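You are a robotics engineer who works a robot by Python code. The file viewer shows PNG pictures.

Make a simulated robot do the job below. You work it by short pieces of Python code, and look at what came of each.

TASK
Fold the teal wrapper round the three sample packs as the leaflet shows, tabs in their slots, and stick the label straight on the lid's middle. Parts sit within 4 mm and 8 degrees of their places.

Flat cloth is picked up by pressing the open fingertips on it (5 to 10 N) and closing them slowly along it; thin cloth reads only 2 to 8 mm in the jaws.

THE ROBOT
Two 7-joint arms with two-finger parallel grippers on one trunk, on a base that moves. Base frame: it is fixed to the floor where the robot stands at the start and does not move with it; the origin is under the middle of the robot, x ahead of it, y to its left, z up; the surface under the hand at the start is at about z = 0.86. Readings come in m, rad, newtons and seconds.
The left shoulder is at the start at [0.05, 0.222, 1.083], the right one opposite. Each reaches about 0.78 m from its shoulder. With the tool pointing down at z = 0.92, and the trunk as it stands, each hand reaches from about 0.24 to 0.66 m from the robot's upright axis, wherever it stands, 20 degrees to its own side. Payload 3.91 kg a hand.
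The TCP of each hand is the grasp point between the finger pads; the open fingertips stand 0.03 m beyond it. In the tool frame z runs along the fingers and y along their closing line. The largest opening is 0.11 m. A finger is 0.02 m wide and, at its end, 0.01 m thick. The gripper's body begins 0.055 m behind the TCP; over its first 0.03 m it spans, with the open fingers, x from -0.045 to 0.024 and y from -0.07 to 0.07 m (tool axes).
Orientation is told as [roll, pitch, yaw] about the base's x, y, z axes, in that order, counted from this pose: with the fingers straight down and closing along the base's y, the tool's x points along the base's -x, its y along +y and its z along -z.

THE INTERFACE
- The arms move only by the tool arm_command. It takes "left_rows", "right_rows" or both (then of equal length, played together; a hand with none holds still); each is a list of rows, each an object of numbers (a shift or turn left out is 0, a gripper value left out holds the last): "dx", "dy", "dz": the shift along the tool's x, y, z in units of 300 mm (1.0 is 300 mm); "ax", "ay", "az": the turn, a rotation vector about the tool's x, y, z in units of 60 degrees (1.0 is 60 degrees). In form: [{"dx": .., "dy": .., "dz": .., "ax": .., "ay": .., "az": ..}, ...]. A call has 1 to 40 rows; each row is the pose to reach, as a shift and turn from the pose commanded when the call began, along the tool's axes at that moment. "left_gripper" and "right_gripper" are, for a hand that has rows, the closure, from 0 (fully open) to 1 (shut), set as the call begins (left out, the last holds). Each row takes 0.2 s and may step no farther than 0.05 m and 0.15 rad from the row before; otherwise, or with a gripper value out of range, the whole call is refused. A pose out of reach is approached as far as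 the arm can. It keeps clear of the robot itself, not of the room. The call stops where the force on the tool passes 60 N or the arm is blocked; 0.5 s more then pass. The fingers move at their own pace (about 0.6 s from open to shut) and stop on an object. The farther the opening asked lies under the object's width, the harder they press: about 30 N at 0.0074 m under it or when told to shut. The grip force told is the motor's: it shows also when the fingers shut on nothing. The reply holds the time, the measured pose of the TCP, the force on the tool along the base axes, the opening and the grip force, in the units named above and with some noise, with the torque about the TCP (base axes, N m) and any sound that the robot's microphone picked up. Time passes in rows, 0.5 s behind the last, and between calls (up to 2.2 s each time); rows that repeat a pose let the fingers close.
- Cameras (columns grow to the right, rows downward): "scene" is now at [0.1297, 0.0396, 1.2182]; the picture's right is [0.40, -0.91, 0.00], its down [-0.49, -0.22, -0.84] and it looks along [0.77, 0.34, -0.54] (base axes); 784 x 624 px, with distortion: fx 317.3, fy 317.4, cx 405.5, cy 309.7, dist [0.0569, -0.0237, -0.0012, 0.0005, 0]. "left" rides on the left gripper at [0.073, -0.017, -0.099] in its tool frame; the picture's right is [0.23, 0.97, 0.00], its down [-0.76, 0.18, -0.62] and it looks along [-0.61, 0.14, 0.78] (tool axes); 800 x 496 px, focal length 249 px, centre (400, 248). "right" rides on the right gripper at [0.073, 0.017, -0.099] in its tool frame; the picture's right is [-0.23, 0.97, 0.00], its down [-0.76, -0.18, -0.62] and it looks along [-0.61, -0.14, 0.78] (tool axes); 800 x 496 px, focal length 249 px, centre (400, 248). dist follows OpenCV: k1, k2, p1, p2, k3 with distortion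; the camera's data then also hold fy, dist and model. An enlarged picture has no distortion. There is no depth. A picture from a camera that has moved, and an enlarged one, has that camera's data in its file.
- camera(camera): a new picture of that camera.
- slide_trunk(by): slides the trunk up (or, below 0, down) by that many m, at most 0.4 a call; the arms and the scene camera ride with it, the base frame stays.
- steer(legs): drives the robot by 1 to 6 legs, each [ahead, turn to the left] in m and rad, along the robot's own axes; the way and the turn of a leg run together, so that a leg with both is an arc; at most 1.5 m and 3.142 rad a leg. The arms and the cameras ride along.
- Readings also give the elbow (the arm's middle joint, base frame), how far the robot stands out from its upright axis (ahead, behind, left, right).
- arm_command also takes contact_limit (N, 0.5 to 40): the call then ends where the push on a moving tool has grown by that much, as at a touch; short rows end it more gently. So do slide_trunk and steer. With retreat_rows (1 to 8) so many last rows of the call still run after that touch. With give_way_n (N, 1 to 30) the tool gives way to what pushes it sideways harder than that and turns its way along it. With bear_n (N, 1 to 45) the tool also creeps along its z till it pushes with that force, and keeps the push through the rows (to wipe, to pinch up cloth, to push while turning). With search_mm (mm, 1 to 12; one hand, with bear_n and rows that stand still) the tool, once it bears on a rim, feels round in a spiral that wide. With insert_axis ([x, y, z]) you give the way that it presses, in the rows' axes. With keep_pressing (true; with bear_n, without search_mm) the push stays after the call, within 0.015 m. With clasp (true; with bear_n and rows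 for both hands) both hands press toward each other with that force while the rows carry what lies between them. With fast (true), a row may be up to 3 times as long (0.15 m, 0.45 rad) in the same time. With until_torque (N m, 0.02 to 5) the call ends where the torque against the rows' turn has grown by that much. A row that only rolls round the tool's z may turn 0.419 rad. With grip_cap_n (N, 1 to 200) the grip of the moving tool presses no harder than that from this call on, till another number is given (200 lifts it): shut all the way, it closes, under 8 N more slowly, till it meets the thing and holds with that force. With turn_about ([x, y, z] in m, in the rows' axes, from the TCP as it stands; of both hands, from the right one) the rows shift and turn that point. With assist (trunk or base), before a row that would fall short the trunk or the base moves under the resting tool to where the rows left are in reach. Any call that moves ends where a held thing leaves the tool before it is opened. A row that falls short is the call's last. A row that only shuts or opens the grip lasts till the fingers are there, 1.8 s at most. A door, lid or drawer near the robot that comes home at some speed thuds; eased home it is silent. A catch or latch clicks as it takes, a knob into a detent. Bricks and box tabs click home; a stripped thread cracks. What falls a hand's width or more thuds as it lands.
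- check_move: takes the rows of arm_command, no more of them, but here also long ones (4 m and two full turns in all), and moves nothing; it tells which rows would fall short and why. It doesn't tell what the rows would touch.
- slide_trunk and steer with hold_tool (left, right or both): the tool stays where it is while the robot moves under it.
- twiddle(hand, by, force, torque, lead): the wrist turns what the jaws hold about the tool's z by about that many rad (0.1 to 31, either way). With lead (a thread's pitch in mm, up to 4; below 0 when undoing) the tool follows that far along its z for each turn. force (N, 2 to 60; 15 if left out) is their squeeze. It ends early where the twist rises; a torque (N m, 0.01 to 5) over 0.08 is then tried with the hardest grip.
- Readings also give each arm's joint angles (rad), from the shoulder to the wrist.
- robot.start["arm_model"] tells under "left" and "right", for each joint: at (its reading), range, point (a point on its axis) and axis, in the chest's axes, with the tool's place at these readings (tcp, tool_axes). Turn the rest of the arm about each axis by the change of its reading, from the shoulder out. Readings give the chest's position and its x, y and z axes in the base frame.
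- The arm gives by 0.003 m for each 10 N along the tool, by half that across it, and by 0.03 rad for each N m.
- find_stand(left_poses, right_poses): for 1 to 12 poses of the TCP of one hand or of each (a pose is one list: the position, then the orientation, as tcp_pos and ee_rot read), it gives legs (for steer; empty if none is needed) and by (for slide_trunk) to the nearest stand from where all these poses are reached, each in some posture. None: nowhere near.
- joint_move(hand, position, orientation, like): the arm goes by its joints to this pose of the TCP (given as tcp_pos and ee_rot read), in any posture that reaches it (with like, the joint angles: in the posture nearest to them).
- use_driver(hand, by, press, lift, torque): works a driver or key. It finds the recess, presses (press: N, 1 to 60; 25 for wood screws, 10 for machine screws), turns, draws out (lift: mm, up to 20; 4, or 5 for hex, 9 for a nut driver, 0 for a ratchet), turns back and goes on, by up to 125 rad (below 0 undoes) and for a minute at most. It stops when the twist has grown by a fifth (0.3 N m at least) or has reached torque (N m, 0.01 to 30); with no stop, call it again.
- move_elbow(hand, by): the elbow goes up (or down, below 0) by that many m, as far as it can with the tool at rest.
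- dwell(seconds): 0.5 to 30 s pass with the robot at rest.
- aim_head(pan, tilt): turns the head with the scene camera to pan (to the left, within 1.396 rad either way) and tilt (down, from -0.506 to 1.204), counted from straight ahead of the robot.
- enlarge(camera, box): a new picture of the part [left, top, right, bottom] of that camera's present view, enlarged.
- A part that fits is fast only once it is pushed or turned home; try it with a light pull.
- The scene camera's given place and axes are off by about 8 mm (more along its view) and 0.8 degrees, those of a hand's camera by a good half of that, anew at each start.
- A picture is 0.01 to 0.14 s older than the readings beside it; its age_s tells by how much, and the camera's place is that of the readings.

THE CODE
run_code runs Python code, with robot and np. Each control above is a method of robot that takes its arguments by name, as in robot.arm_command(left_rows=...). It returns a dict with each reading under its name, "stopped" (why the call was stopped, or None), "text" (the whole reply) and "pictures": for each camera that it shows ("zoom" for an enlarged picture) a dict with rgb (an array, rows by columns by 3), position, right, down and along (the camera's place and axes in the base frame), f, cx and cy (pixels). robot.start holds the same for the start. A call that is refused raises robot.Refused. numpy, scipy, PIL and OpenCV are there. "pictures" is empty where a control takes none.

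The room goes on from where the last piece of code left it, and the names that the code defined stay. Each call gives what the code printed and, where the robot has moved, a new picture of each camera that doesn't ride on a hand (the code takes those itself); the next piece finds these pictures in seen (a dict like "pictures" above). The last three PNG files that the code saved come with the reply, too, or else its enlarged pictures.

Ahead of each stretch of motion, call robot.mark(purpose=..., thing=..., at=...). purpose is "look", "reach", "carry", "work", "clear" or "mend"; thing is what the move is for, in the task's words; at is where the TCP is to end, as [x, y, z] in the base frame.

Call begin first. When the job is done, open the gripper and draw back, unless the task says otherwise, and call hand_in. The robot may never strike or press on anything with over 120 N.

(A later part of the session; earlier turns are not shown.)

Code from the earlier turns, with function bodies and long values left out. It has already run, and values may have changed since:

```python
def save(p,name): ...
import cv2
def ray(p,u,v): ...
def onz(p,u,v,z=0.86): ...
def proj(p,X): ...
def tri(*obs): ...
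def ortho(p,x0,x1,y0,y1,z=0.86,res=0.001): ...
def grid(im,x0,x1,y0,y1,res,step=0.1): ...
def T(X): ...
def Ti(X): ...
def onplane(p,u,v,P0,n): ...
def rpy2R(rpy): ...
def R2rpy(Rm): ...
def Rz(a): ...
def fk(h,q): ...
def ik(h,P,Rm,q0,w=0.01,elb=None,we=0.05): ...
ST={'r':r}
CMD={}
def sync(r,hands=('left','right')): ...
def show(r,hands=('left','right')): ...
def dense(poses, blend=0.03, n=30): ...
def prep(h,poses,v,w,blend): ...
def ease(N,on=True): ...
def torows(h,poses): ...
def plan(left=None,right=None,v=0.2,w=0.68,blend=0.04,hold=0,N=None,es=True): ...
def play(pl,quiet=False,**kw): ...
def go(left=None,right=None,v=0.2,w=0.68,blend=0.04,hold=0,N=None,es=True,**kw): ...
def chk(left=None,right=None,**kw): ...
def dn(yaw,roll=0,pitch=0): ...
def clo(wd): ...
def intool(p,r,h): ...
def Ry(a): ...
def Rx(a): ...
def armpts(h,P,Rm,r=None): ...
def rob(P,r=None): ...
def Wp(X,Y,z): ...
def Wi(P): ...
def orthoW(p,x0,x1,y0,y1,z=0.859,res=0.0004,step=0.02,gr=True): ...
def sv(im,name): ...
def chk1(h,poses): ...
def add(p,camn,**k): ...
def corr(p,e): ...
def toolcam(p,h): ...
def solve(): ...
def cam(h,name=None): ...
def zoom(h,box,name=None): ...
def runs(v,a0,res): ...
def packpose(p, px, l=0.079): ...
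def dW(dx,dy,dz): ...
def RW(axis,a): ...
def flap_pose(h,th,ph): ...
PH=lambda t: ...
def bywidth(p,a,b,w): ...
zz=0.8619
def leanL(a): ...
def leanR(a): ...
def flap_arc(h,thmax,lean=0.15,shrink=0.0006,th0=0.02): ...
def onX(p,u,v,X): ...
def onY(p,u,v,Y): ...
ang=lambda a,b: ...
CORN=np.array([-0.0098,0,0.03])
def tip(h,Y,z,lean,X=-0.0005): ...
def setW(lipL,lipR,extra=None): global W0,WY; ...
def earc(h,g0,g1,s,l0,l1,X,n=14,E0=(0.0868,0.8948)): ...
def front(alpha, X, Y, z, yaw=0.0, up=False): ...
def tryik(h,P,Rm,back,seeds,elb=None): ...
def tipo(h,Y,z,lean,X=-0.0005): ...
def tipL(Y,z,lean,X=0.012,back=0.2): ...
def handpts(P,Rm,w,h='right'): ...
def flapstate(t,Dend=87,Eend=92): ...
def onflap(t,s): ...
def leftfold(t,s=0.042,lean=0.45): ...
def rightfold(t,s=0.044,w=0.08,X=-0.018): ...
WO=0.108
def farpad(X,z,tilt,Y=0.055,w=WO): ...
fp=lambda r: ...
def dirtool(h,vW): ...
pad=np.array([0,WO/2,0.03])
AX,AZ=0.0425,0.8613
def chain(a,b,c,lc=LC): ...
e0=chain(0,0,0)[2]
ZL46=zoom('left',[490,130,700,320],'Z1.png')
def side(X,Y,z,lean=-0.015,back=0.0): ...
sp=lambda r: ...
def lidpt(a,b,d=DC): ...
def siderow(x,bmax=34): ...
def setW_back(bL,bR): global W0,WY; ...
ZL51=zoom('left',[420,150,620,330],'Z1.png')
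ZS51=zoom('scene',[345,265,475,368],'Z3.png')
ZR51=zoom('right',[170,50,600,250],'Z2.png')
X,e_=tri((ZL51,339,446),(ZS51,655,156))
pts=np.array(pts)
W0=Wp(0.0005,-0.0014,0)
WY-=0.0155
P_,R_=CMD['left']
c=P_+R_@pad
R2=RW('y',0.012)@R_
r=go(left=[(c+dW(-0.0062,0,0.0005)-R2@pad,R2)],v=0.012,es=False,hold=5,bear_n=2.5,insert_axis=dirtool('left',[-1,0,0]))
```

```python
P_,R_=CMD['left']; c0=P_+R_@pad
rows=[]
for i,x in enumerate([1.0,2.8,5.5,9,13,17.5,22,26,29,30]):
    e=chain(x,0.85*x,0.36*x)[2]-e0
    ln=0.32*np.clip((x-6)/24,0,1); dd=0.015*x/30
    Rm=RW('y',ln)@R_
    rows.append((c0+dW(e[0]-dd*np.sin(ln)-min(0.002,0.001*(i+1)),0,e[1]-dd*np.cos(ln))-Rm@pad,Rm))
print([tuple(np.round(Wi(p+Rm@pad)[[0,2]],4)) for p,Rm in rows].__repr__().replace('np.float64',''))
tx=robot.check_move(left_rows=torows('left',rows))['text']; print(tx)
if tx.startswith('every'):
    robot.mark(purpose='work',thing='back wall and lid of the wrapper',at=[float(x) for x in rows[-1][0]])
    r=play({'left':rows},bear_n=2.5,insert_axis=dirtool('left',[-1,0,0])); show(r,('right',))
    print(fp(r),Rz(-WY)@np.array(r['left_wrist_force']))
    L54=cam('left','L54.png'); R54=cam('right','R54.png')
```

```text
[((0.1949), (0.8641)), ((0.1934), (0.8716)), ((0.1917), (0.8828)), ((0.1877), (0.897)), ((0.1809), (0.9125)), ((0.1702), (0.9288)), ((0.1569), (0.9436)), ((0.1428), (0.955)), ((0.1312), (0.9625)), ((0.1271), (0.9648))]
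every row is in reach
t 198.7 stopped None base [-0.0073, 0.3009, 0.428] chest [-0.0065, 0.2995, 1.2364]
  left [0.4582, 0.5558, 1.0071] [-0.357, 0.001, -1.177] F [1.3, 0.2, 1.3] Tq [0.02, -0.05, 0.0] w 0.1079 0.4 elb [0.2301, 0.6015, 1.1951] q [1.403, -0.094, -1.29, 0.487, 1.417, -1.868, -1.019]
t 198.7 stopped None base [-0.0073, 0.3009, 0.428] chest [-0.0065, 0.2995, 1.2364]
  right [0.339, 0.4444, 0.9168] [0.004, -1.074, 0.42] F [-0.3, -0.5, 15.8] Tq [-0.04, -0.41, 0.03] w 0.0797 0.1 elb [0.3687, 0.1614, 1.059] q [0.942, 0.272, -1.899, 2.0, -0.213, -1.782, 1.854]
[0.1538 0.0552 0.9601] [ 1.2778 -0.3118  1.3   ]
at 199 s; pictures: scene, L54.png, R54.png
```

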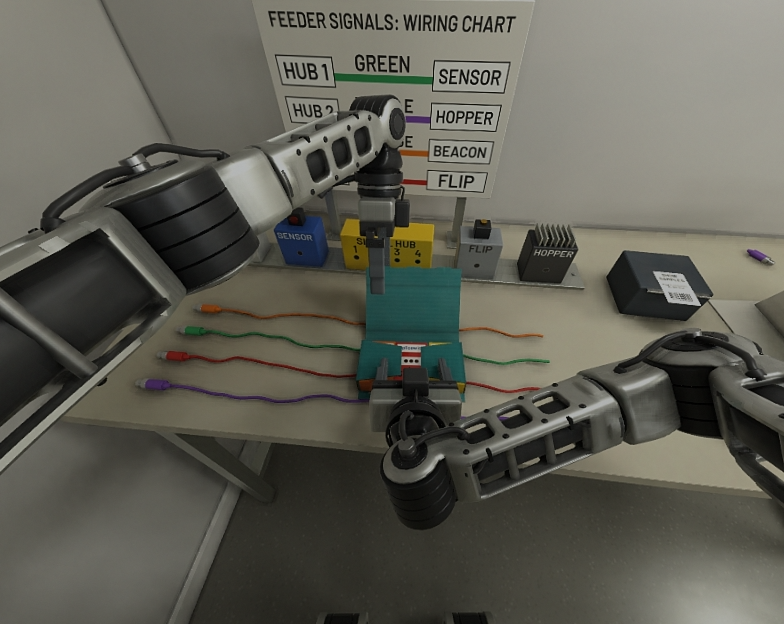

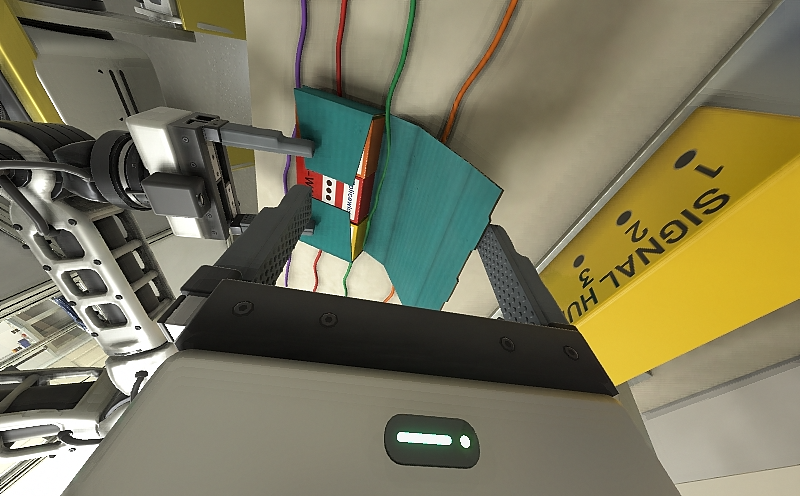

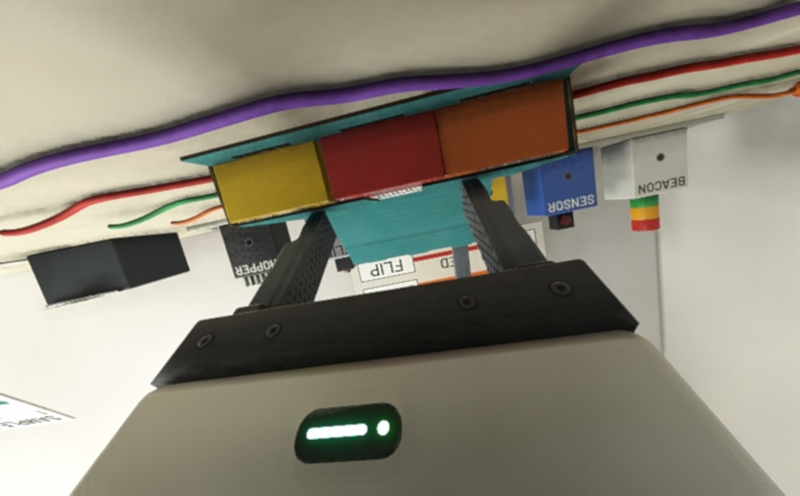

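```python
ZL54=zoom('left',[370,100,560,260],'Z1.png'); ZS54=zoom('scene',[345,250,475,353],'Z3.png'); ZR54=zoom('right',[300,170,500,294],'Z2.png')
```

```text
at 199 s; pictures: Z1.png, Z3.png, Z2.png
```

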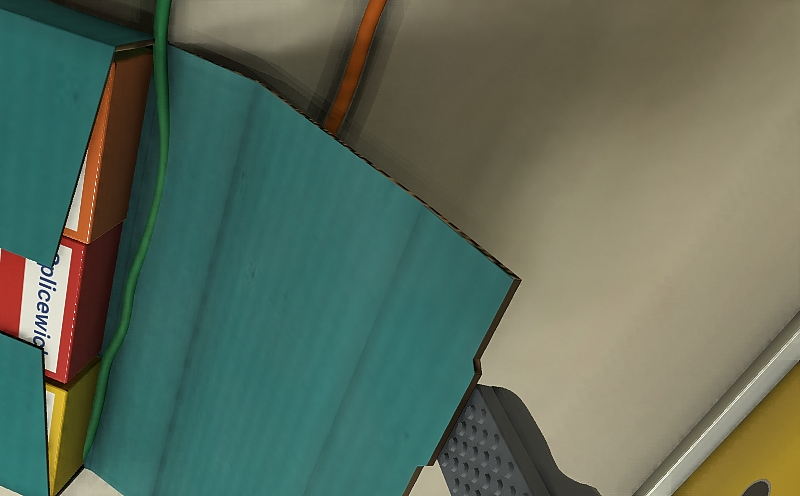

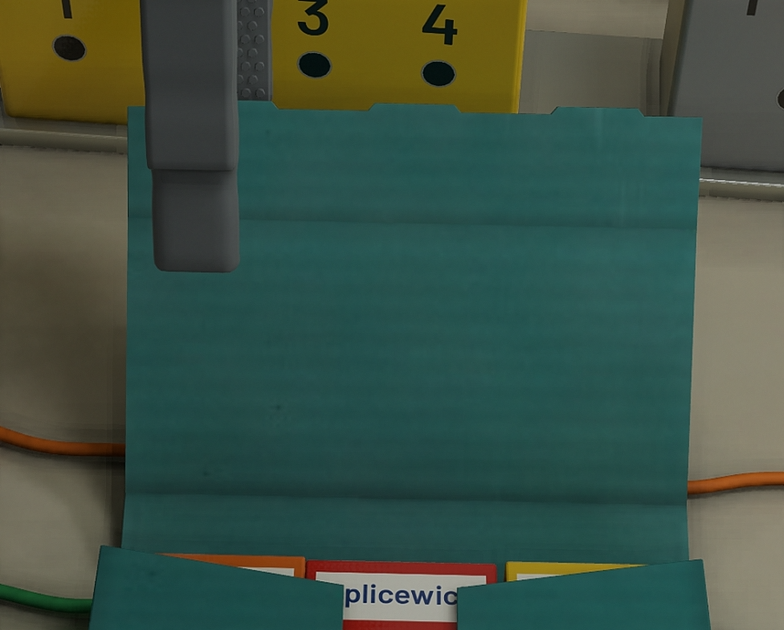

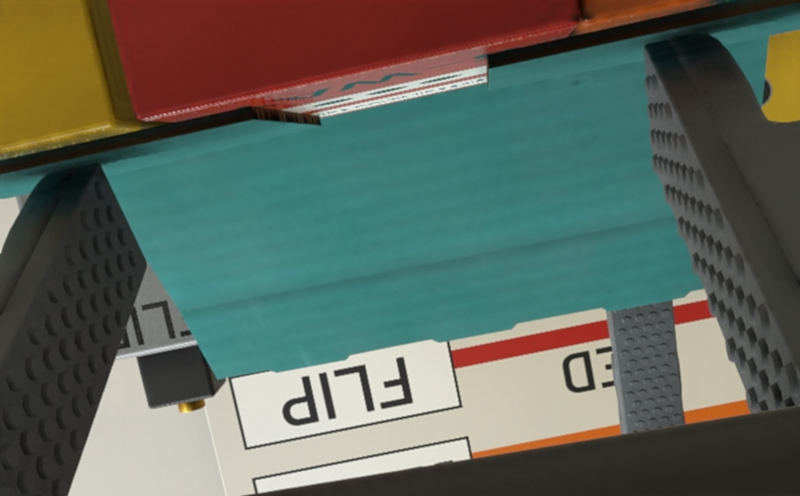

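```python
def angles(p,px,Y=0.087):
    Q=[onY(p,u,v,Y) for u,v in px]
    for q in Q: print('  ',q)
    a=[np.degrees(np.arctan2(Q[i+1][2]-Q[i][2],Q[i+1][0]-Q[i][0]))%360 for i in range(len(Q)-1)]
    print('dirs',np.round(a,1),'lengths',[round(float(np.linalg.norm(Q[i+1]-Q[i])),4) for i in range(len(Q)-1)])
angles(ZL54,[(168,44),(257,82),(425,204),(516,279)])
print('edge by width',bywidth(ZS54,(128,107),(703,117),0.174))
print('C by width',bywidth(ZS54,(127,217),(697,229),0.174))
print('B by width',bywidth(ZS54,(124,494),(688,505),0.174))
print('edge tri',Wi(tri((ZS54,703,117),(ZR54,216,378))[0]),Wi(tri((ZS54,128,107),(ZL54,516,279))[0]))
print('pad tip',fp(r))
```

```text
[0.0408 0.087  0.8631]
   [0.0733 0.087  0.873 ]
   [0.1316 0.087  0.9333]
   [0.1526 0.087  0.9599]
dirs [16.9 46.  51.7] lengths [0.034, 0.0838, 0.0339]
edge by width (array([0.1535, 0.0874, 0.9605]), array([ 0.1543, -0.0866,  0.9605]))
C by width (array([0.1323, 0.0877, 0.9348]), array([ 0.1323, -0.0863,  0.9348]))
B by width (array([0.0723, 0.0875, 0.8741]), array([ 0.0731, -0.0865,  0.8741]))
edge tri [ 0.1529 -0.0866  0.9616] [0.1524 0.0873 0.9614]
pad tip [0.1538 0.0552 0.9601]
at 199 s; pictures: none, as the robot has not moved
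```

```python
AX=0.0412
sync(r,('left',))
c=fp(r); R0r=np.hypot(c[0]-AX,c[2]-AZ); a0=np.degrees(np.arctan2(c[2]-AZ,c[0]-AX)); print(R0r,a0)
def polar(a,Rr,lean): return farpad(AX+Rr*np.cos(np.radians(a)),AZ+Rr*np.sin(np.radians(a)),lean,Y=c[1])
path=[polar(a,Rr,l) for a,Rr,l in [(46,R0r-0.0005,0.37),(52,R0r-0.001,0.39),(58,R0r-0.002,0.40),(63,R0r-0.004,0.40),(68,R0r-0.009,0.38),(73,R0r-0.015,0.34),(78,R0r-0.021,0.28)]]
chk(left=path)
robot.mark(purpose='work',thing='back wall and lid of the wrapper',at=[float(x) for x in path[-1][0]])
r=go(left=path,v=0.08,blend=0); show(r,('right',))
print(fp(r),Rz(-WY)@np.array(r['left_wrist_force']))
ZL55=zoom('left',[300,60,600,300],'Z1.png'); ZS55=zoom('scene',[330,250,490,377],'Z3.png')
```

```text
0.1498503710182424 41.267644612559636
rows [5]
every row is in reach
t 200.6 stopped None base [-0.0073, 0.3009, 0.428] chest [-0.0087, 0.3007, 1.24]
  left [0.3735, 0.5211, 1.0304] [-0.278, -0.002, -1.176] F [1.0, 0.7, 0.1] Tq [-0.01, -0.1, -0.01] w 0.1078 0.0 elb [0.1844, 0.7039, 1.2063] q [1.449, 0.288, -1.48, 1.381, 1.691, -1.737, -0.496]
t 200.6 stopped None base [-0.0073, 0.3009, 0.428] chest [-0.0087, 0.3007, 1.24]
  right [0.3385, 0.4429, 0.9164] [0.002, -1.074, 0.42] F [-0.7, 0.0, 17.4] Tq [-0.04, -0.44, 0.0] w 0.0797 0.1 elb [0.3677, 0.1579, 1.0636] q [0.939, 0.274, -1.902, 1.997, -0.218, -1.78, 1.855]
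[0.0658 0.0554 0.9868] [1.1916 0.2649 0.1   ]
at 201 s; pictures: scene, Z1.png, Z3.png
```

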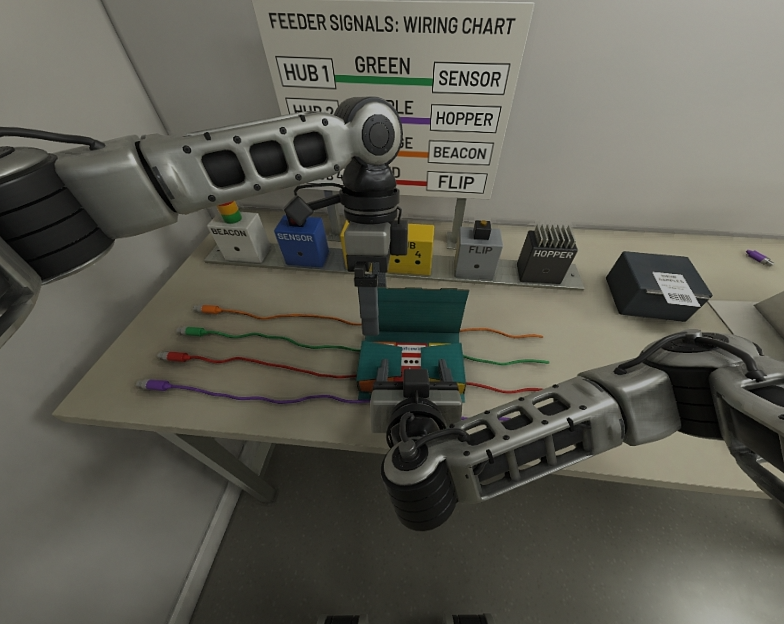

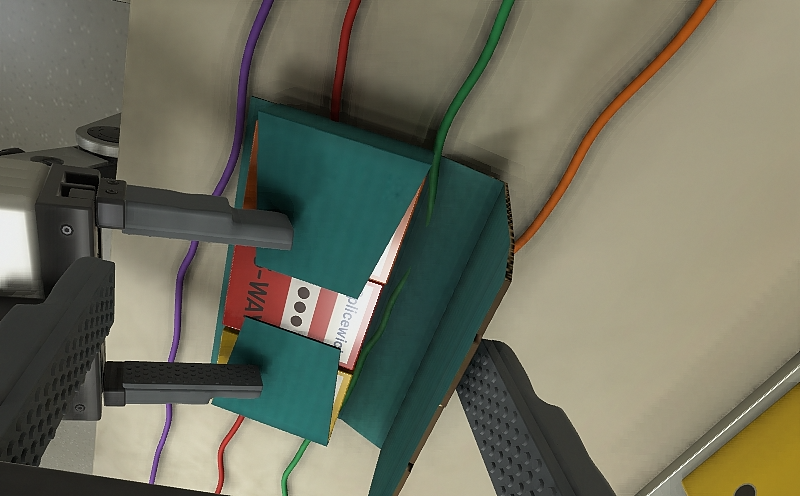

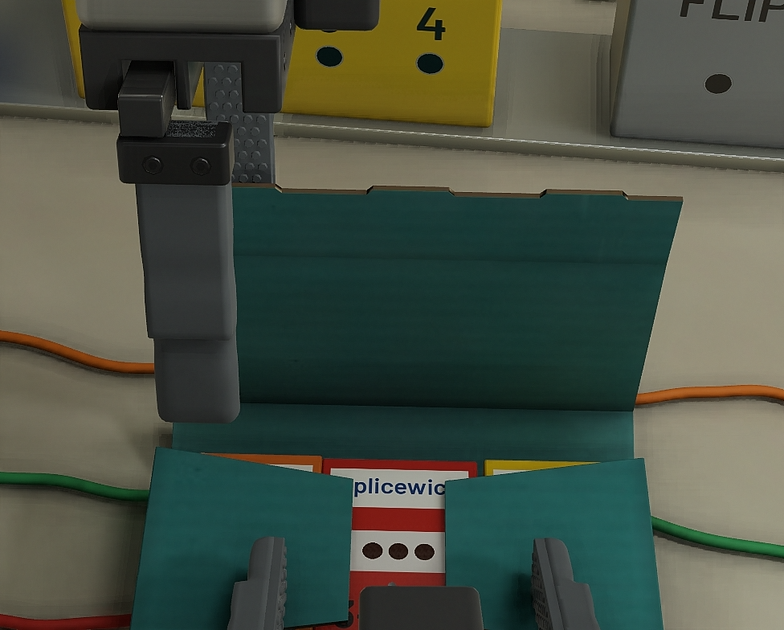

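```python
import inspect
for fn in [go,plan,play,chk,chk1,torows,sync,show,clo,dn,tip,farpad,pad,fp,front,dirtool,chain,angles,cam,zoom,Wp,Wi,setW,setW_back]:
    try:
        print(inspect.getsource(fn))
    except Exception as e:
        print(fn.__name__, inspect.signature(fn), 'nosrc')
print(W0,WY)
pL=cam('left','L60'); pR=cam('right','R60'); pS=cam('scene','S60')
```

```text
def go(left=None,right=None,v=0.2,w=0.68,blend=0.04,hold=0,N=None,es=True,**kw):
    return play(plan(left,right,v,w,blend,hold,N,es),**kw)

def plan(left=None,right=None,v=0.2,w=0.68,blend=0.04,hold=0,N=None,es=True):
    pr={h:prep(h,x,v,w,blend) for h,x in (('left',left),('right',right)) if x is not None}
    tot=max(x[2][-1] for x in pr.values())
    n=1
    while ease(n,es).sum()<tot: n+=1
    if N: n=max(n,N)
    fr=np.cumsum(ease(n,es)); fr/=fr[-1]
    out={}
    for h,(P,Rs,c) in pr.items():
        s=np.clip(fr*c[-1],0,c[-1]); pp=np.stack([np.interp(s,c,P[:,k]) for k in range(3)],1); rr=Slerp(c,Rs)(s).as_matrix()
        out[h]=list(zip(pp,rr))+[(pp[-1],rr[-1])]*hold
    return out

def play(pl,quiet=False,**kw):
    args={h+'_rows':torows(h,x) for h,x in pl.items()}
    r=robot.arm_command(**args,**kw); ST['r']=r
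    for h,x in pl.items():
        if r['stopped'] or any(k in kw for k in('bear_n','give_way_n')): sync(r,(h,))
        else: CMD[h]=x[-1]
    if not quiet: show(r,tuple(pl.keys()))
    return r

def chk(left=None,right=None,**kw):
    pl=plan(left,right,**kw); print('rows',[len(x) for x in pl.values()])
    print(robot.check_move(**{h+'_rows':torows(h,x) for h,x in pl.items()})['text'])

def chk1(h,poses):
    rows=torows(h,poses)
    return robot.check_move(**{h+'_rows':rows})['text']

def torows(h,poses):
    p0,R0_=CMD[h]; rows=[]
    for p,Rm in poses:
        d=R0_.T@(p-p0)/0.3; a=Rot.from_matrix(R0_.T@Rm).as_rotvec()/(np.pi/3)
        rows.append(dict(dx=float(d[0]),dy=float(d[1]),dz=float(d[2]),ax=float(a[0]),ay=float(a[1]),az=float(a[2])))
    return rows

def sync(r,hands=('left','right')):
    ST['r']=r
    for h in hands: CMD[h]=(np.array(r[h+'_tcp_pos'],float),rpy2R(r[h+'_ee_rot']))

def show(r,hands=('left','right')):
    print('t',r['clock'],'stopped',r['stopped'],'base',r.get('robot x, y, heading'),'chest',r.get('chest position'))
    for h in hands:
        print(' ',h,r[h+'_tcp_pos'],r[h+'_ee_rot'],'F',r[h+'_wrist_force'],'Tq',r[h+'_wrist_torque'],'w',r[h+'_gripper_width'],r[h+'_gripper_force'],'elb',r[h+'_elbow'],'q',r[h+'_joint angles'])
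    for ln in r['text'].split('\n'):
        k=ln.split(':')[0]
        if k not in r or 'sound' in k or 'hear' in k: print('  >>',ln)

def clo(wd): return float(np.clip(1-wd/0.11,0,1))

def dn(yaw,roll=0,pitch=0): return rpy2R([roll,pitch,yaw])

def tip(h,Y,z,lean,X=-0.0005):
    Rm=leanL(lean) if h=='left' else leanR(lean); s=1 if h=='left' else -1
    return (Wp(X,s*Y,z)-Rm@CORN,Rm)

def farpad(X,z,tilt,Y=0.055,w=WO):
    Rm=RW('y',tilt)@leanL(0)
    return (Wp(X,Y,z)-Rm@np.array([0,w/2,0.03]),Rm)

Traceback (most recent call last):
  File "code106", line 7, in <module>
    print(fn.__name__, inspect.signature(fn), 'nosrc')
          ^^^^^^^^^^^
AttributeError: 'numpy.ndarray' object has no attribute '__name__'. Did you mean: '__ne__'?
at 201 s; pictures: none, as the robot has not moved
```

```python
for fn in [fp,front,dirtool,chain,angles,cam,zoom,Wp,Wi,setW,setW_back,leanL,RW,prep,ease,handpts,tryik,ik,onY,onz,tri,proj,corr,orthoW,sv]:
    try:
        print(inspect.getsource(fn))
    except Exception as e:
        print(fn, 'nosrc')
print(W0,WY,CORN,pad)
pL=cam('left','L60'); pR=cam('right','R60'); pS=cam('scene','S60')
```

```text
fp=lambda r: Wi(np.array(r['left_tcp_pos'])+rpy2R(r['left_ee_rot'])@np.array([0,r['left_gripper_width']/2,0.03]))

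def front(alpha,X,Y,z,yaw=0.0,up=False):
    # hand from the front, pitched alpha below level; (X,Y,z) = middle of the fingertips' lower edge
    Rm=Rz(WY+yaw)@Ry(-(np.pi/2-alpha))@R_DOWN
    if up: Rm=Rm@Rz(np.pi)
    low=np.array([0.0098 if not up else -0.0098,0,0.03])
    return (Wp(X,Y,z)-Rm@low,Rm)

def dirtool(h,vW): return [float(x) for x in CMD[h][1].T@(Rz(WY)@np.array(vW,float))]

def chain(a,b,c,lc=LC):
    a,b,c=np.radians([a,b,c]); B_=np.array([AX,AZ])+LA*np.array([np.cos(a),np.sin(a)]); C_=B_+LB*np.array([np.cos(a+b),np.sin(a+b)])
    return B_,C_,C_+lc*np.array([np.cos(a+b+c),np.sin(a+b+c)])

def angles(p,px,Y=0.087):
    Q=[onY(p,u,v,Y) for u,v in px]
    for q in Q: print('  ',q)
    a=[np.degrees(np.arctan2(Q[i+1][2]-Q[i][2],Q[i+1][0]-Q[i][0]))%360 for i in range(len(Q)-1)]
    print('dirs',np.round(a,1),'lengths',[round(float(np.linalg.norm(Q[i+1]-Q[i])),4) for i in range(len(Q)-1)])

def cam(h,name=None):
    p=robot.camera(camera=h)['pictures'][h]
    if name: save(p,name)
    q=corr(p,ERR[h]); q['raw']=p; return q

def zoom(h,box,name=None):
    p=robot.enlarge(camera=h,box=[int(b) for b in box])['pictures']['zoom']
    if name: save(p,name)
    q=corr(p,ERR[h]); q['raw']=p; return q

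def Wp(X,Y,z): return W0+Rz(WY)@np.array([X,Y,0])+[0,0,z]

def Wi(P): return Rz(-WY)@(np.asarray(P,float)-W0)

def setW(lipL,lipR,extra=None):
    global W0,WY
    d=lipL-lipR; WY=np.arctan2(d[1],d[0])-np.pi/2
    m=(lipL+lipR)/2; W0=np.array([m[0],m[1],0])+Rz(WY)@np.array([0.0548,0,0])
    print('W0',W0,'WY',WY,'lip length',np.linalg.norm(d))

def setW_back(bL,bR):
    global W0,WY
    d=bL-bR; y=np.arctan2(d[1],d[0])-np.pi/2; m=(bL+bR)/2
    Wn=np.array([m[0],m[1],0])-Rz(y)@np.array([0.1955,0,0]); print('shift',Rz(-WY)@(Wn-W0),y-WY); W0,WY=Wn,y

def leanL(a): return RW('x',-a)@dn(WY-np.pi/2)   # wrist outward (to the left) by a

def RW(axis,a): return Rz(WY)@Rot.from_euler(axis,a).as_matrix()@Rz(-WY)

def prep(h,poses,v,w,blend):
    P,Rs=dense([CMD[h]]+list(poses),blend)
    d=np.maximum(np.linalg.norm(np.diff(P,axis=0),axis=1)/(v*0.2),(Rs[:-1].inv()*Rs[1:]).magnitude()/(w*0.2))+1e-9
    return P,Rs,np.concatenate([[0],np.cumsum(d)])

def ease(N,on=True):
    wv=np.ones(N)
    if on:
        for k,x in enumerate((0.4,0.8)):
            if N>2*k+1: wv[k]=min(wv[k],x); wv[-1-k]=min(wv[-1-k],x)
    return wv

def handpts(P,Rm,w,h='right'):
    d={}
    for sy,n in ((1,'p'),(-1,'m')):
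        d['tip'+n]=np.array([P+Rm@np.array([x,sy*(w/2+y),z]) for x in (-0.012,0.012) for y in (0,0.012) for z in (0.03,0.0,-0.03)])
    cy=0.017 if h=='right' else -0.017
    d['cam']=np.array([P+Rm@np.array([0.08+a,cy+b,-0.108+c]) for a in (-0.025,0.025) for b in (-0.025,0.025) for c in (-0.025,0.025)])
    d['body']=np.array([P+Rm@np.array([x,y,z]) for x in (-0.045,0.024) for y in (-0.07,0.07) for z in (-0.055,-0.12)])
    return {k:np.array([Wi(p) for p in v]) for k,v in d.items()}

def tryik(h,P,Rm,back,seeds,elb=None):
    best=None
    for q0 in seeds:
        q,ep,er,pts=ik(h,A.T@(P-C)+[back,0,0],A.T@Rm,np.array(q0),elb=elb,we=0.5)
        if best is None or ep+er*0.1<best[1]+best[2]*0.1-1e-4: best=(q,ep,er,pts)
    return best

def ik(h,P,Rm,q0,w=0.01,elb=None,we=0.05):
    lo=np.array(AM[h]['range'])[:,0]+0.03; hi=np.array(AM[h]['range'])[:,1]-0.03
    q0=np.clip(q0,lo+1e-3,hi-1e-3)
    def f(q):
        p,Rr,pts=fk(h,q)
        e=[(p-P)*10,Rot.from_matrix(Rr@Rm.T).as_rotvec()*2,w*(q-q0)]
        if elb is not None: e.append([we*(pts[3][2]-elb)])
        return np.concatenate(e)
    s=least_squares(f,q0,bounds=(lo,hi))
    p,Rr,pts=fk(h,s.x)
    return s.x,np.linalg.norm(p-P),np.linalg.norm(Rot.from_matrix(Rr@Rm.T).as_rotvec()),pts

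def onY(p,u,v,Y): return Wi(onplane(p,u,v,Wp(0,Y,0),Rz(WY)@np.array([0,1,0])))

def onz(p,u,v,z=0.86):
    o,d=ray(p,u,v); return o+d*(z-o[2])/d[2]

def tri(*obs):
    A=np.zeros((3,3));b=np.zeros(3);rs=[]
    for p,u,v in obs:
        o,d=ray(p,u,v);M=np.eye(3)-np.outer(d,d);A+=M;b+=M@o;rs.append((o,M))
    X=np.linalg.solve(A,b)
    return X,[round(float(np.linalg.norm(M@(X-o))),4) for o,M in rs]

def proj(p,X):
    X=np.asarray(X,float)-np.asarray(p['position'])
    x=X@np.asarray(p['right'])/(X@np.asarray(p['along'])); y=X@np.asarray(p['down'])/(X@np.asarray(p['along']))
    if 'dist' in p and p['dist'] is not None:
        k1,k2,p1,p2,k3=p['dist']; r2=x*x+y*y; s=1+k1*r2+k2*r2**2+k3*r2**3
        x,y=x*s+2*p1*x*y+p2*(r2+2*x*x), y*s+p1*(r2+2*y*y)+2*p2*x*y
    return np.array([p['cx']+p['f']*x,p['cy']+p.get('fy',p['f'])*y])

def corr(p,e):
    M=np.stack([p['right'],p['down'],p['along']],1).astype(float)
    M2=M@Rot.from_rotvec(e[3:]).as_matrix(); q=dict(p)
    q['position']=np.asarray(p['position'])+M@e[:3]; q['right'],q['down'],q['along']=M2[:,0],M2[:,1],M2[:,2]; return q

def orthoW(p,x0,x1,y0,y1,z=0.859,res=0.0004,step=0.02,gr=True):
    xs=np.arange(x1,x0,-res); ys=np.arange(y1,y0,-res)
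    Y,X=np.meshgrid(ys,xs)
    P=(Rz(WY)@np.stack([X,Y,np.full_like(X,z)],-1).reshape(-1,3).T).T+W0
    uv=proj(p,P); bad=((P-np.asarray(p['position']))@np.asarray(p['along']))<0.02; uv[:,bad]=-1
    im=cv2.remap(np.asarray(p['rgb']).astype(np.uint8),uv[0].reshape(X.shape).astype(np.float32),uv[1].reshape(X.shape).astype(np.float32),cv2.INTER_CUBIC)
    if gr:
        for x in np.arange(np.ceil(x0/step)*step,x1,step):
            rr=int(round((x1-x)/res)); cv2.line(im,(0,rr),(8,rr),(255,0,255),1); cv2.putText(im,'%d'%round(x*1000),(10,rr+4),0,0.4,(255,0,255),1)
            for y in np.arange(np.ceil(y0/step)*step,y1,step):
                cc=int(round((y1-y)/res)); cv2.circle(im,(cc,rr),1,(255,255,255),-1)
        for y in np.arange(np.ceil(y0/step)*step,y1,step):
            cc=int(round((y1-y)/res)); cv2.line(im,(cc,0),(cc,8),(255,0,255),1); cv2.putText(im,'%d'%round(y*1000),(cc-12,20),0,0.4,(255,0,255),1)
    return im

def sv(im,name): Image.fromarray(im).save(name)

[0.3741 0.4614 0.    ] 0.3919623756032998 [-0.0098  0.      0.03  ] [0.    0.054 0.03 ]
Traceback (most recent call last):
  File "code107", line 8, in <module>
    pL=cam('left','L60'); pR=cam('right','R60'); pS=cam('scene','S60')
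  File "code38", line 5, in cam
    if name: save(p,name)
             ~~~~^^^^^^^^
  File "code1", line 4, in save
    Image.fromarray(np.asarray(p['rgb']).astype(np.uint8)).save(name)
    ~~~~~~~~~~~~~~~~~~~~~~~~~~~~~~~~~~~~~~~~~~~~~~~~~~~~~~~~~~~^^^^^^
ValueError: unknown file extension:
at 201 s; pictures: none, as the robot has not moved
```

```python
pL=cam('left','L60.png'); pR=cam('right','R60.png'); pS=cam('scene','S60.png')
show(ST['r'])
```

```text
t 200.6 stopped None base [-0.0073, 0.3009, 0.428] chest [-0.0087, 0.3007, 1.24]
  left [0.3735, 0.5211, 1.0304] [-0.278, -0.002, -1.176] F [1.0, 0.7, 0.1] Tq [-0.01, -0.1, -0.01] w 0.1078 0.0 elb [0.1844, 0.7039, 1.2063] q [1.449, 0.288, -1.48, 1.381, 1.691, -1.737, -0.496]
  right [0.3385, 0.4429, 0.9164] [0.002, -1.074, 0.42] F [-0.7, 0.0, 17.4] Tq [-0.04, -0.44, 0.0] w 0.0797 0.1 elb [0.3677, 0.1579, 1.0636] q [0.939, 0.274, -1.902, 1.997, -0.218, -1.78, 1.855]
at 201 s; pictures: L60.png, R60.png, S60.png
```

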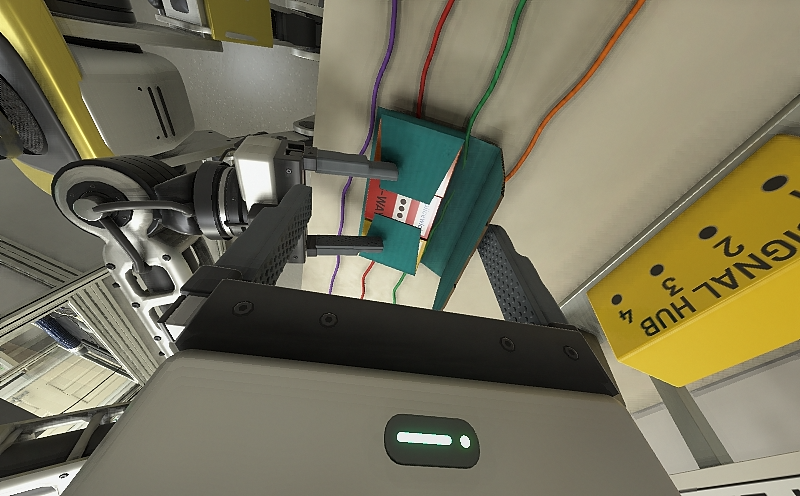

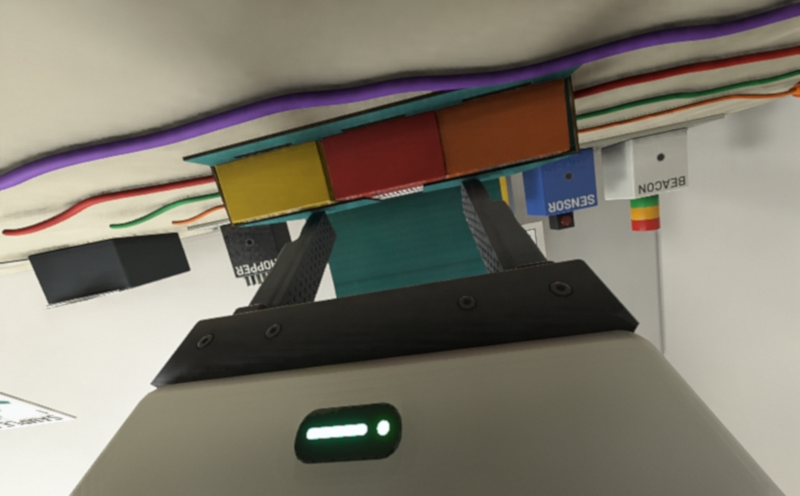

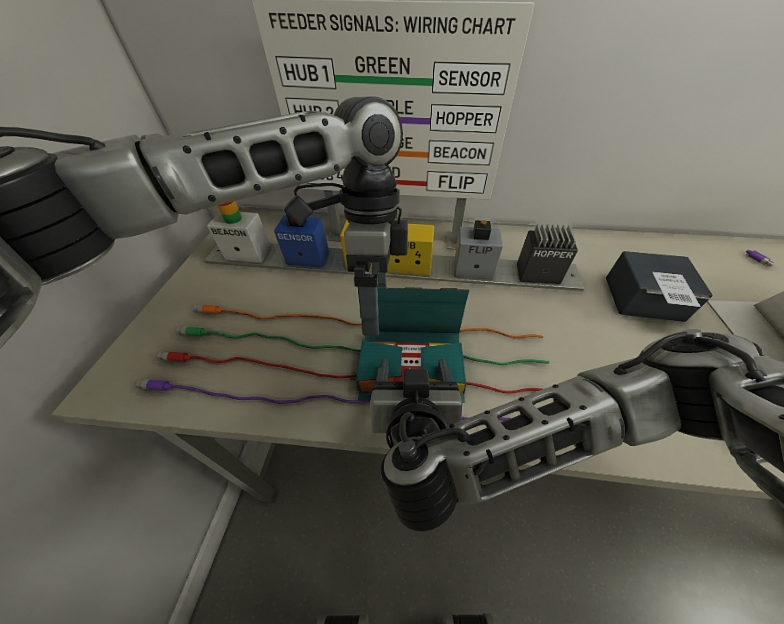

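```python
ZL=zoom('left',[380,90,580,330],'ZL60.png'); ZS=zoom('scene',[330,250,500,420],'ZS60.png')
print(ZL['rgb'].shape, ZS['rgb'].shape)
```

```text
(496, 800, 3) (630, 784, 3)
at 201 s; pictures: ZL60.png, ZS60.png
```

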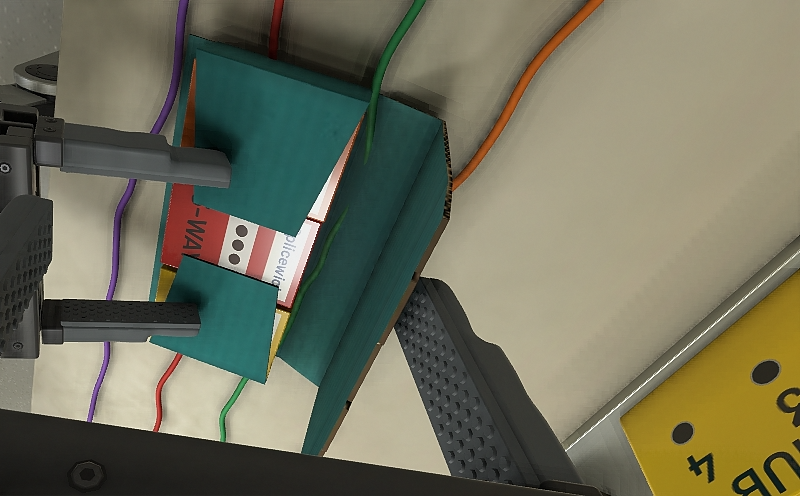

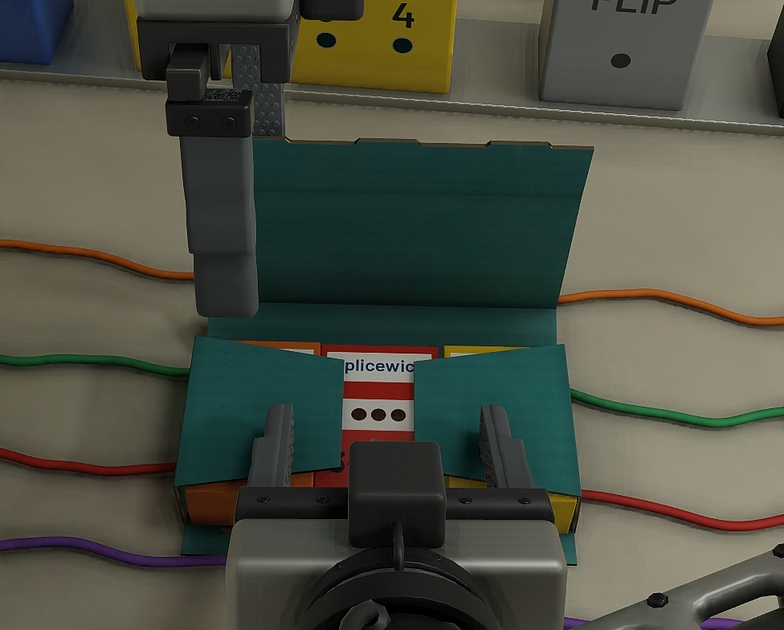

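```python
angles(ZL,[(376,96),(444,121),(450,180),(449,218)],0.0873)
angles(ZS,[(557,345),(557,309),(583,198),(594,147)],-0.0873)
for a,b,c in [(30,60,10),(35,55,15),(35,60,10),(40,50,20)]:
    B_,C_,E_=chain(a,b,c)
    print(a,b,c,B_,C_,E_)
    print('  L',[np.round(proj(ZL,Wp(q[0],0.0873,q[1]))) for q in ([AX,AZ],B_,C_,E_)])
    print('  S',[np.round(proj(ZS,Wp(q[0],-0.0873,q[1]))) for q in ([AX,AZ],B_,C_,E_)])
```

```text
[0.0399 0.0873 0.8687]
   [0.0722 0.0873 0.8756]
   [0.0694 0.0873 0.9607]
   [0.0669 0.0873 0.9947]
dirs [12.  91.9 94.2] lengths [0.0331, 0.0851, 0.0341]
   [ 0.0586 -0.0873  0.865 ]
   [ 0.0736 -0.0873  0.8749]
   [ 0.0702 -0.0873  0.961 ]
   [ 0.0704 -0.0873  0.9928]
dirs [33.1 92.3 89.6] lengths [0.018, 0.0862, 0.0318]
30 60 10 [0.0715 0.8788] [0.0715 0.9638] [0.0655 0.9978]
  L [array([379.,  94.]), array([443., 122.]), array([457., 185.]), array([445., 221.])]
  S [array([559., 378.]), array([558., 308.]), array([584., 192.]), array([597., 147.])]
35 55 15 [0.0699 0.8814] [0.0699 0.9664] [0.0609 0.9997]
  L [array([379.,  94.]), array([440., 122.]), array([453., 186.]), array([428., 218.])]
  S [array([559., 378.]), array([559., 307.]), array([585., 190.]), array([599., 152.])]
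35 60 10 [0.0699 0.8814] [0.0625 0.9661] [0.0535 0.9994]
  L [array([379.,  94.]), array([440., 122.]), array([430., 178.]), array([401., 208.])]
  S [array([559., 378.]), array([559., 307.]), array([587., 203.]), array([601., 165.])]
40 50 20 [0.068  0.8838] [0.068  0.9688] [0.0562 1.0012]
  L [array([379.,  94.]), array([436., 122.]), array([447., 187.]), array([411., 214.])]
  S [array([559., 378.]), array([560., 307.]), array([586., 190.]), array([601., 157.])]
at 201 s; pictures: none, as the robot has not moved
```

```python
def pinch(a,b,c,dC=0.026,Y=0.055,give=0):
    B_,C_,E_=chain(a,b,c,dC); psi=np.radians(a+b+c+give)
    Rm=RW('y',-(psi-np.pi/2))@leanL(0)
    return (Wp(E_[0],Y,E_[1])-Rm@np.array([0,0,0.03]),Rm)
def jpath(k0,k1,n,**kw): return [pinch(*(np.array(k0)+(np.array(k1,float)-np.array(k0))*s),**kw) for s in np.linspace(0,1,n+1)[1:]]
print(Wi(CMD['left'][0]),Wi(ST['r']['left_tcp_pos']),fp(ST['r']))
for k in [(22,76,3),(88,35,-8),(12,30,98)]:
    P,Rm=pinch(*k); print(k,Wi(P)); hp=handpts(P,Rm,0.002,'left'); print(hp['body'].round(3)); print('cam',hp['cam'].min(0),hp['cam'].max(0))
poses=[farpad(0.06,0.983,-0.18,w=0.06),pinch(22,76,3)]+jpath((22,76,3),(88,35,-8),4)+jpath((88,35,-8),(12,30,98),6)
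print(chk1('left',poses))
hp=handpts(np.array(ST['r']['right_tcp_pos']),rpy2R(ST['r']['right_ee_rot']),0.08); print(hp['body'].round(3))
```

```text
[0.0244 0.0552 1.0311] [0.0222 0.0554 1.0304] [0.0658 0.0554 0.9868]
(22, 76, 3) [0.0511 0.055  1.0136]
[[-0.028  0.01   1.054]
 [-0.04   0.01   1.118]
 [ 0.109  0.01   1.081]
 [ 0.097  0.01   1.145]
 [-0.028  0.079  1.054]
 [-0.04   0.079  1.118]
 [ 0.109  0.079  1.081]
 [ 0.097  0.079  1.145]]
cam [-0.0155  0.11    1.087 ] [0.0432 0.16   1.1456]
(88, 35, -8) [-0.0275  0.055   1.0183]
[[-0.114  0.01   1.039]
 [-0.142  0.01   1.097]
 [ 0.013  0.01   1.098]
 [-0.015  0.01   1.157]
 [-0.114  0.079  1.039]
 [-0.142  0.079  1.097]
 [ 0.013  0.079  1.098]
 [-0.015  0.079  1.157]]
cam [-0.1218  0.11    1.0758] [-0.0554  0.16    1.1422]
(12, 30, 98) [0.0957 0.055  0.9614]
[[ 0.009  0.01   0.943]
 [-0.041  0.01   0.985]
 [ 0.099  0.01   1.05 ]
 [ 0.049  0.01   1.092]
 [ 0.009  0.079  0.943]
 [-0.041  0.079  0.985]
 [ 0.099  0.079  1.05 ]
 [ 0.049  0.079  1.092]]
cam [-0.0332  0.11    0.9826] [0.0373 0.16   1.0531]
every row is in reach
[[-0.065 -0.074  0.982]
 [-0.122 -0.076  1.013]
 [-0.069  0.066  0.982]
 [-0.126  0.064  1.013]
 [-0.098 -0.075  0.921]
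 [-0.155 -0.077  0.952]
 [-0.102  0.065  0.922]
 [-0.159  0.063  0.953]]
at 201 s; pictures: scene
```

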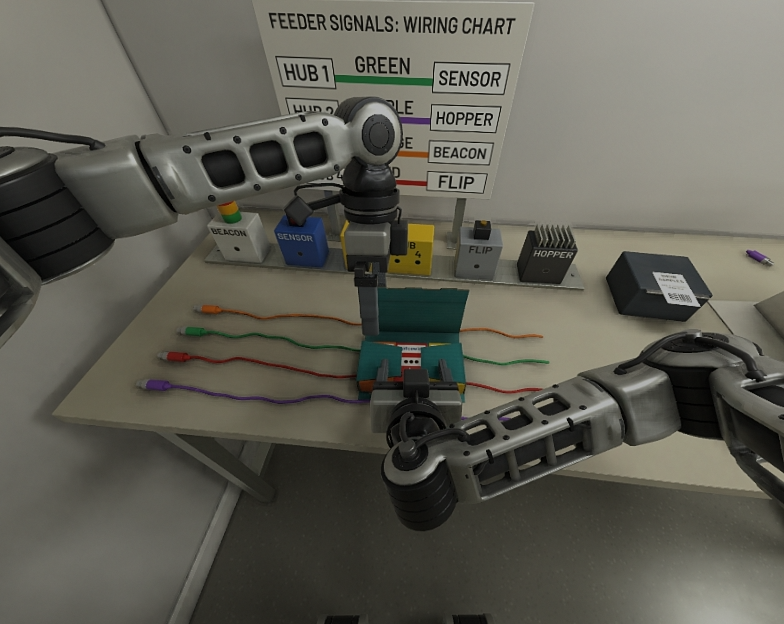

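```python
sync(ST['r'],('left',))
P,Rm=pinch(20,78,4,dC=0.024)
robot.mark(purpose='reach',thing="wrapper's front flap",at=[float(x) for x in P])
rows=[farpad(0.064,0.9855,0.15,w=0.068),farpad(0.062,0.984,0.02,w=0.055),farpad(0.060,0.983,-0.10,w=0.055),farpad(0.059,0.982,-0.19,w=0.055)]
r=play({'left':rows},left_gripper=clo(0.055))
print(fp(r))
p1=zoom('left',[330,90,560,340],'ZL61.png')
```

```text
t 201.9 stopped None base [-0.0073, 0.3009, 0.428] chest [-0.0067, 0.2994, 1.2398]
  left [0.379, 0.5221, 1.0066] [0.189, 0.002, -1.183] F [0.6, 0.7, 0.3] Tq [0.01, -0.02, 0.03] w 0.0556 0.8 elb [0.162, 0.7313, 1.2094] q [1.456, 0.408, -1.59, 1.772, 1.269, -1.485, -0.234]
[0.0606 0.0541 0.9824]
at 202 s; pictures: scene, ZL61.png
```

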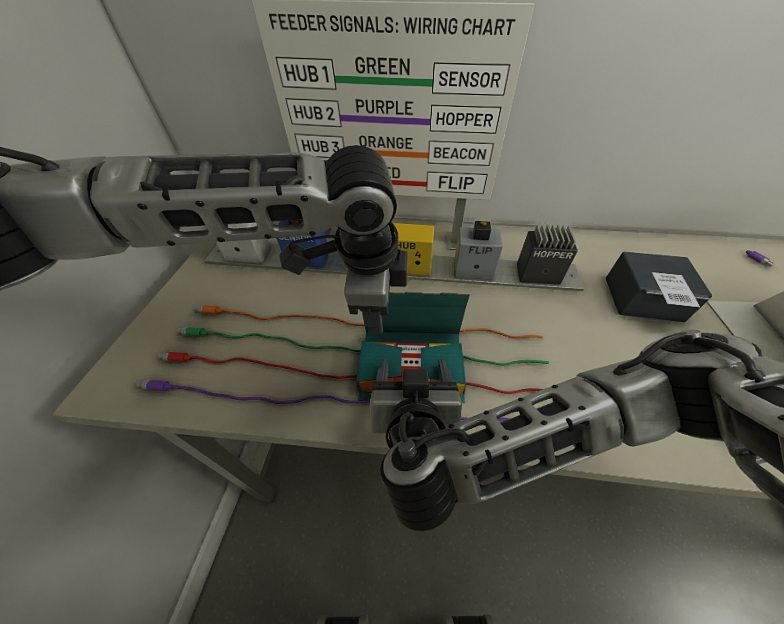

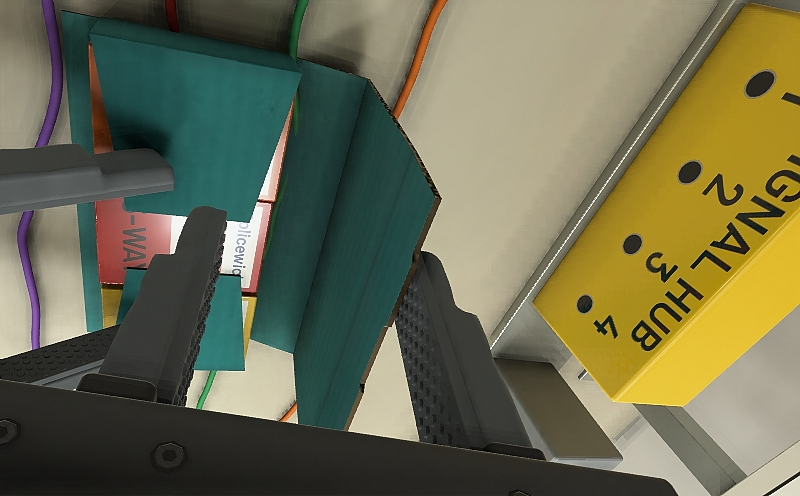

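```python
angles(p1,[(303,60),(370,80),(414,152),(441,199)],0.0873)
P,Rm=CMD['left']
for y in (0.045,0.055,0.065):
    print(y,proj(p1,Wp(0.0606,y,0.9824)))
print(onY(p1,416,262,0.067))
p2=zoom('left',[440,190,520,270],'ZL62.png')
```

```text
[0.042  0.0873 0.8674]
   [0.071  0.0873 0.8796]
   [0.061  0.0873 0.9642]
   [0.0566 0.0873 0.9968]
dirs [22.9 96.7 97.7] lengths [0.0314, 0.0852, 0.0329]
0.045 [387.601 293.97 ]
0.055 [397.3074 269.6845]
0.065 [407.7726 243.5005]
[0.0575 0.067  0.9961]
at 202 s; pictures: ZL62.png
```

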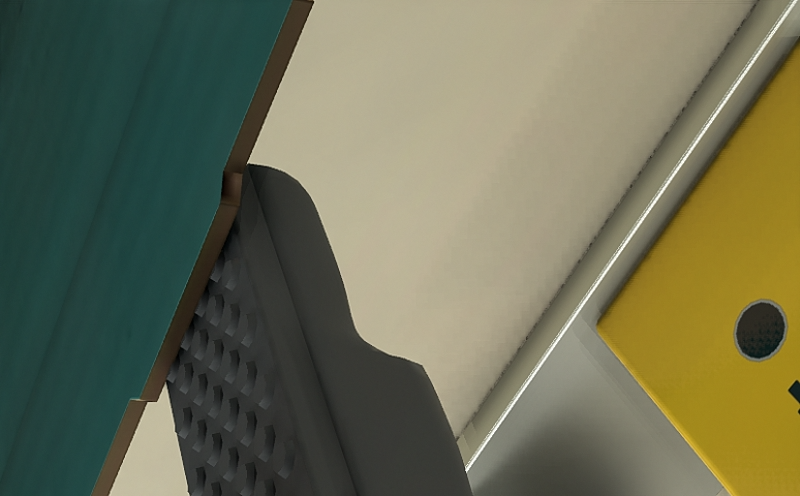

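```python
r=ST['r']; P=np.array(r['left_tcp_pos']); Rm=rpy2R(r['left_ee_rot']); w=r['left_gripper_width']
for pp in (p1,p1['raw']):
  for s in (1,-1):
    for z in (0.03,0.025,0.02,0.015):
        print(s,z,[np.round(proj(pp,P+Rm@np.array([x,s*(w/2),z]))) for x in (0.01,-0.01)])
for z in (0.03,0.025,0.02,0.015,0.01):
    print(z,[np.round(proj(p2,P+Rm@np.array([x,(w/2),z]))) for x in (0.01,0.0075,-0.0075,-0.01)])
zs=zoom('scene',[330,270,480,390],'ZS61.png')
```

```text
1 0.03 [array([407., 246.]), array([387., 296.])]
1 0.025 [array([410., 254.]), array([389., 305.])]
1 0.02 [array([412., 263.]), array([390., 314.])]
1 0.015 [array([415., 272.]), array([392., 324.])]
-1 0.03 [array([231., 209.]), array([223., 264.])]
-1 0.025 [array([228., 217.]), array([220., 273.])]
-1 0.02 [array([226., 225.]), array([218., 282.])]
-1 0.015 [array([224., 234.]), array([216., 292.])]
1 0.03 [array([409., 235.]), array([388., 288.])]
1 0.025 [array([412., 244.]), array([390., 298.])]
1 0.02 [array([415., 253.]), array([392., 307.])]
1 0.015 [array([418., 263.]), array([394., 318.])]
-1 0.03 [array([222., 196.]), array([215., 255.])]
-1 0.025 [array([220., 204.]), array([212., 264.])]
-1 0.02 [array([217., 212.]), array([210., 273.])]
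-1 0.015 [array([214., 221.]), array([207., 283.])]
0.03 [array([205., 148.]), array([197., 169.]), array([149., 286.]), array([142., 304.])]
0.025 [array([213., 174.]), array([204., 195.]), array([155., 314.]), array([147., 332.])]
0.02 [array([221., 202.]), array([212., 223.]), array([161., 343.]), array([153., 362.])]
0.015 [array([230., 231.]), array([220., 253.]), array([168., 374.]), array([160., 393.])]
0.01 [array([239., 262.]), array([229., 284.]), array([175., 406.]), array([166., 425.])]
at 202 s; pictures: ZS61.png
```

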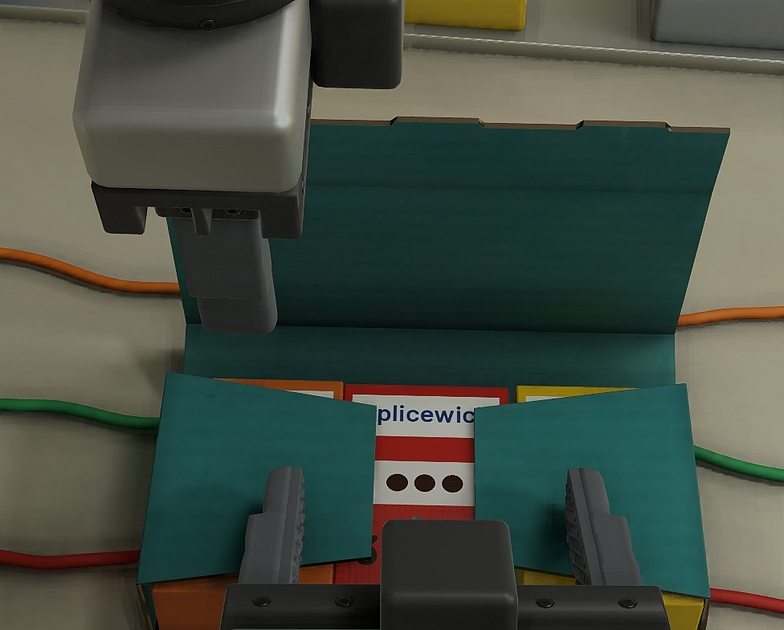

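```python
P,Rm=pinch(24,74,3,dC=0.023); print(Wi(P+Rm@np.array([0,0,0.03])))
P0=CMD['left'][0]
r=play({'left':[(P0+(P-P0)*0.85,Rm),(P,Rm),(P,Rm)]},left_gripper=1.0)
print(fp(r))
p1=zoom('left',[300,90,530,340],'ZL63.png')
```

```text
[0.057  0.055  0.9823]
t 202.6 stopped None base [-0.0073, 0.3009, 0.428] chest [-0.0067, 0.2993, 1.2398]
  left [0.4019, 0.5323, 1.0121] [0.193, 0.001, -1.178] F [0.1, -1.0, -0.2] Tq [-0.02, -0.01, 0.14] w 0.0011 30.1 elb [0.1665, 0.7253, 1.2092] q [1.463, 0.38, -1.574, 1.663, 1.285, -1.477, -0.311]
[0.0591 0.0549 0.9828]
at 203 s; pictures: scene, ZL63.png
```

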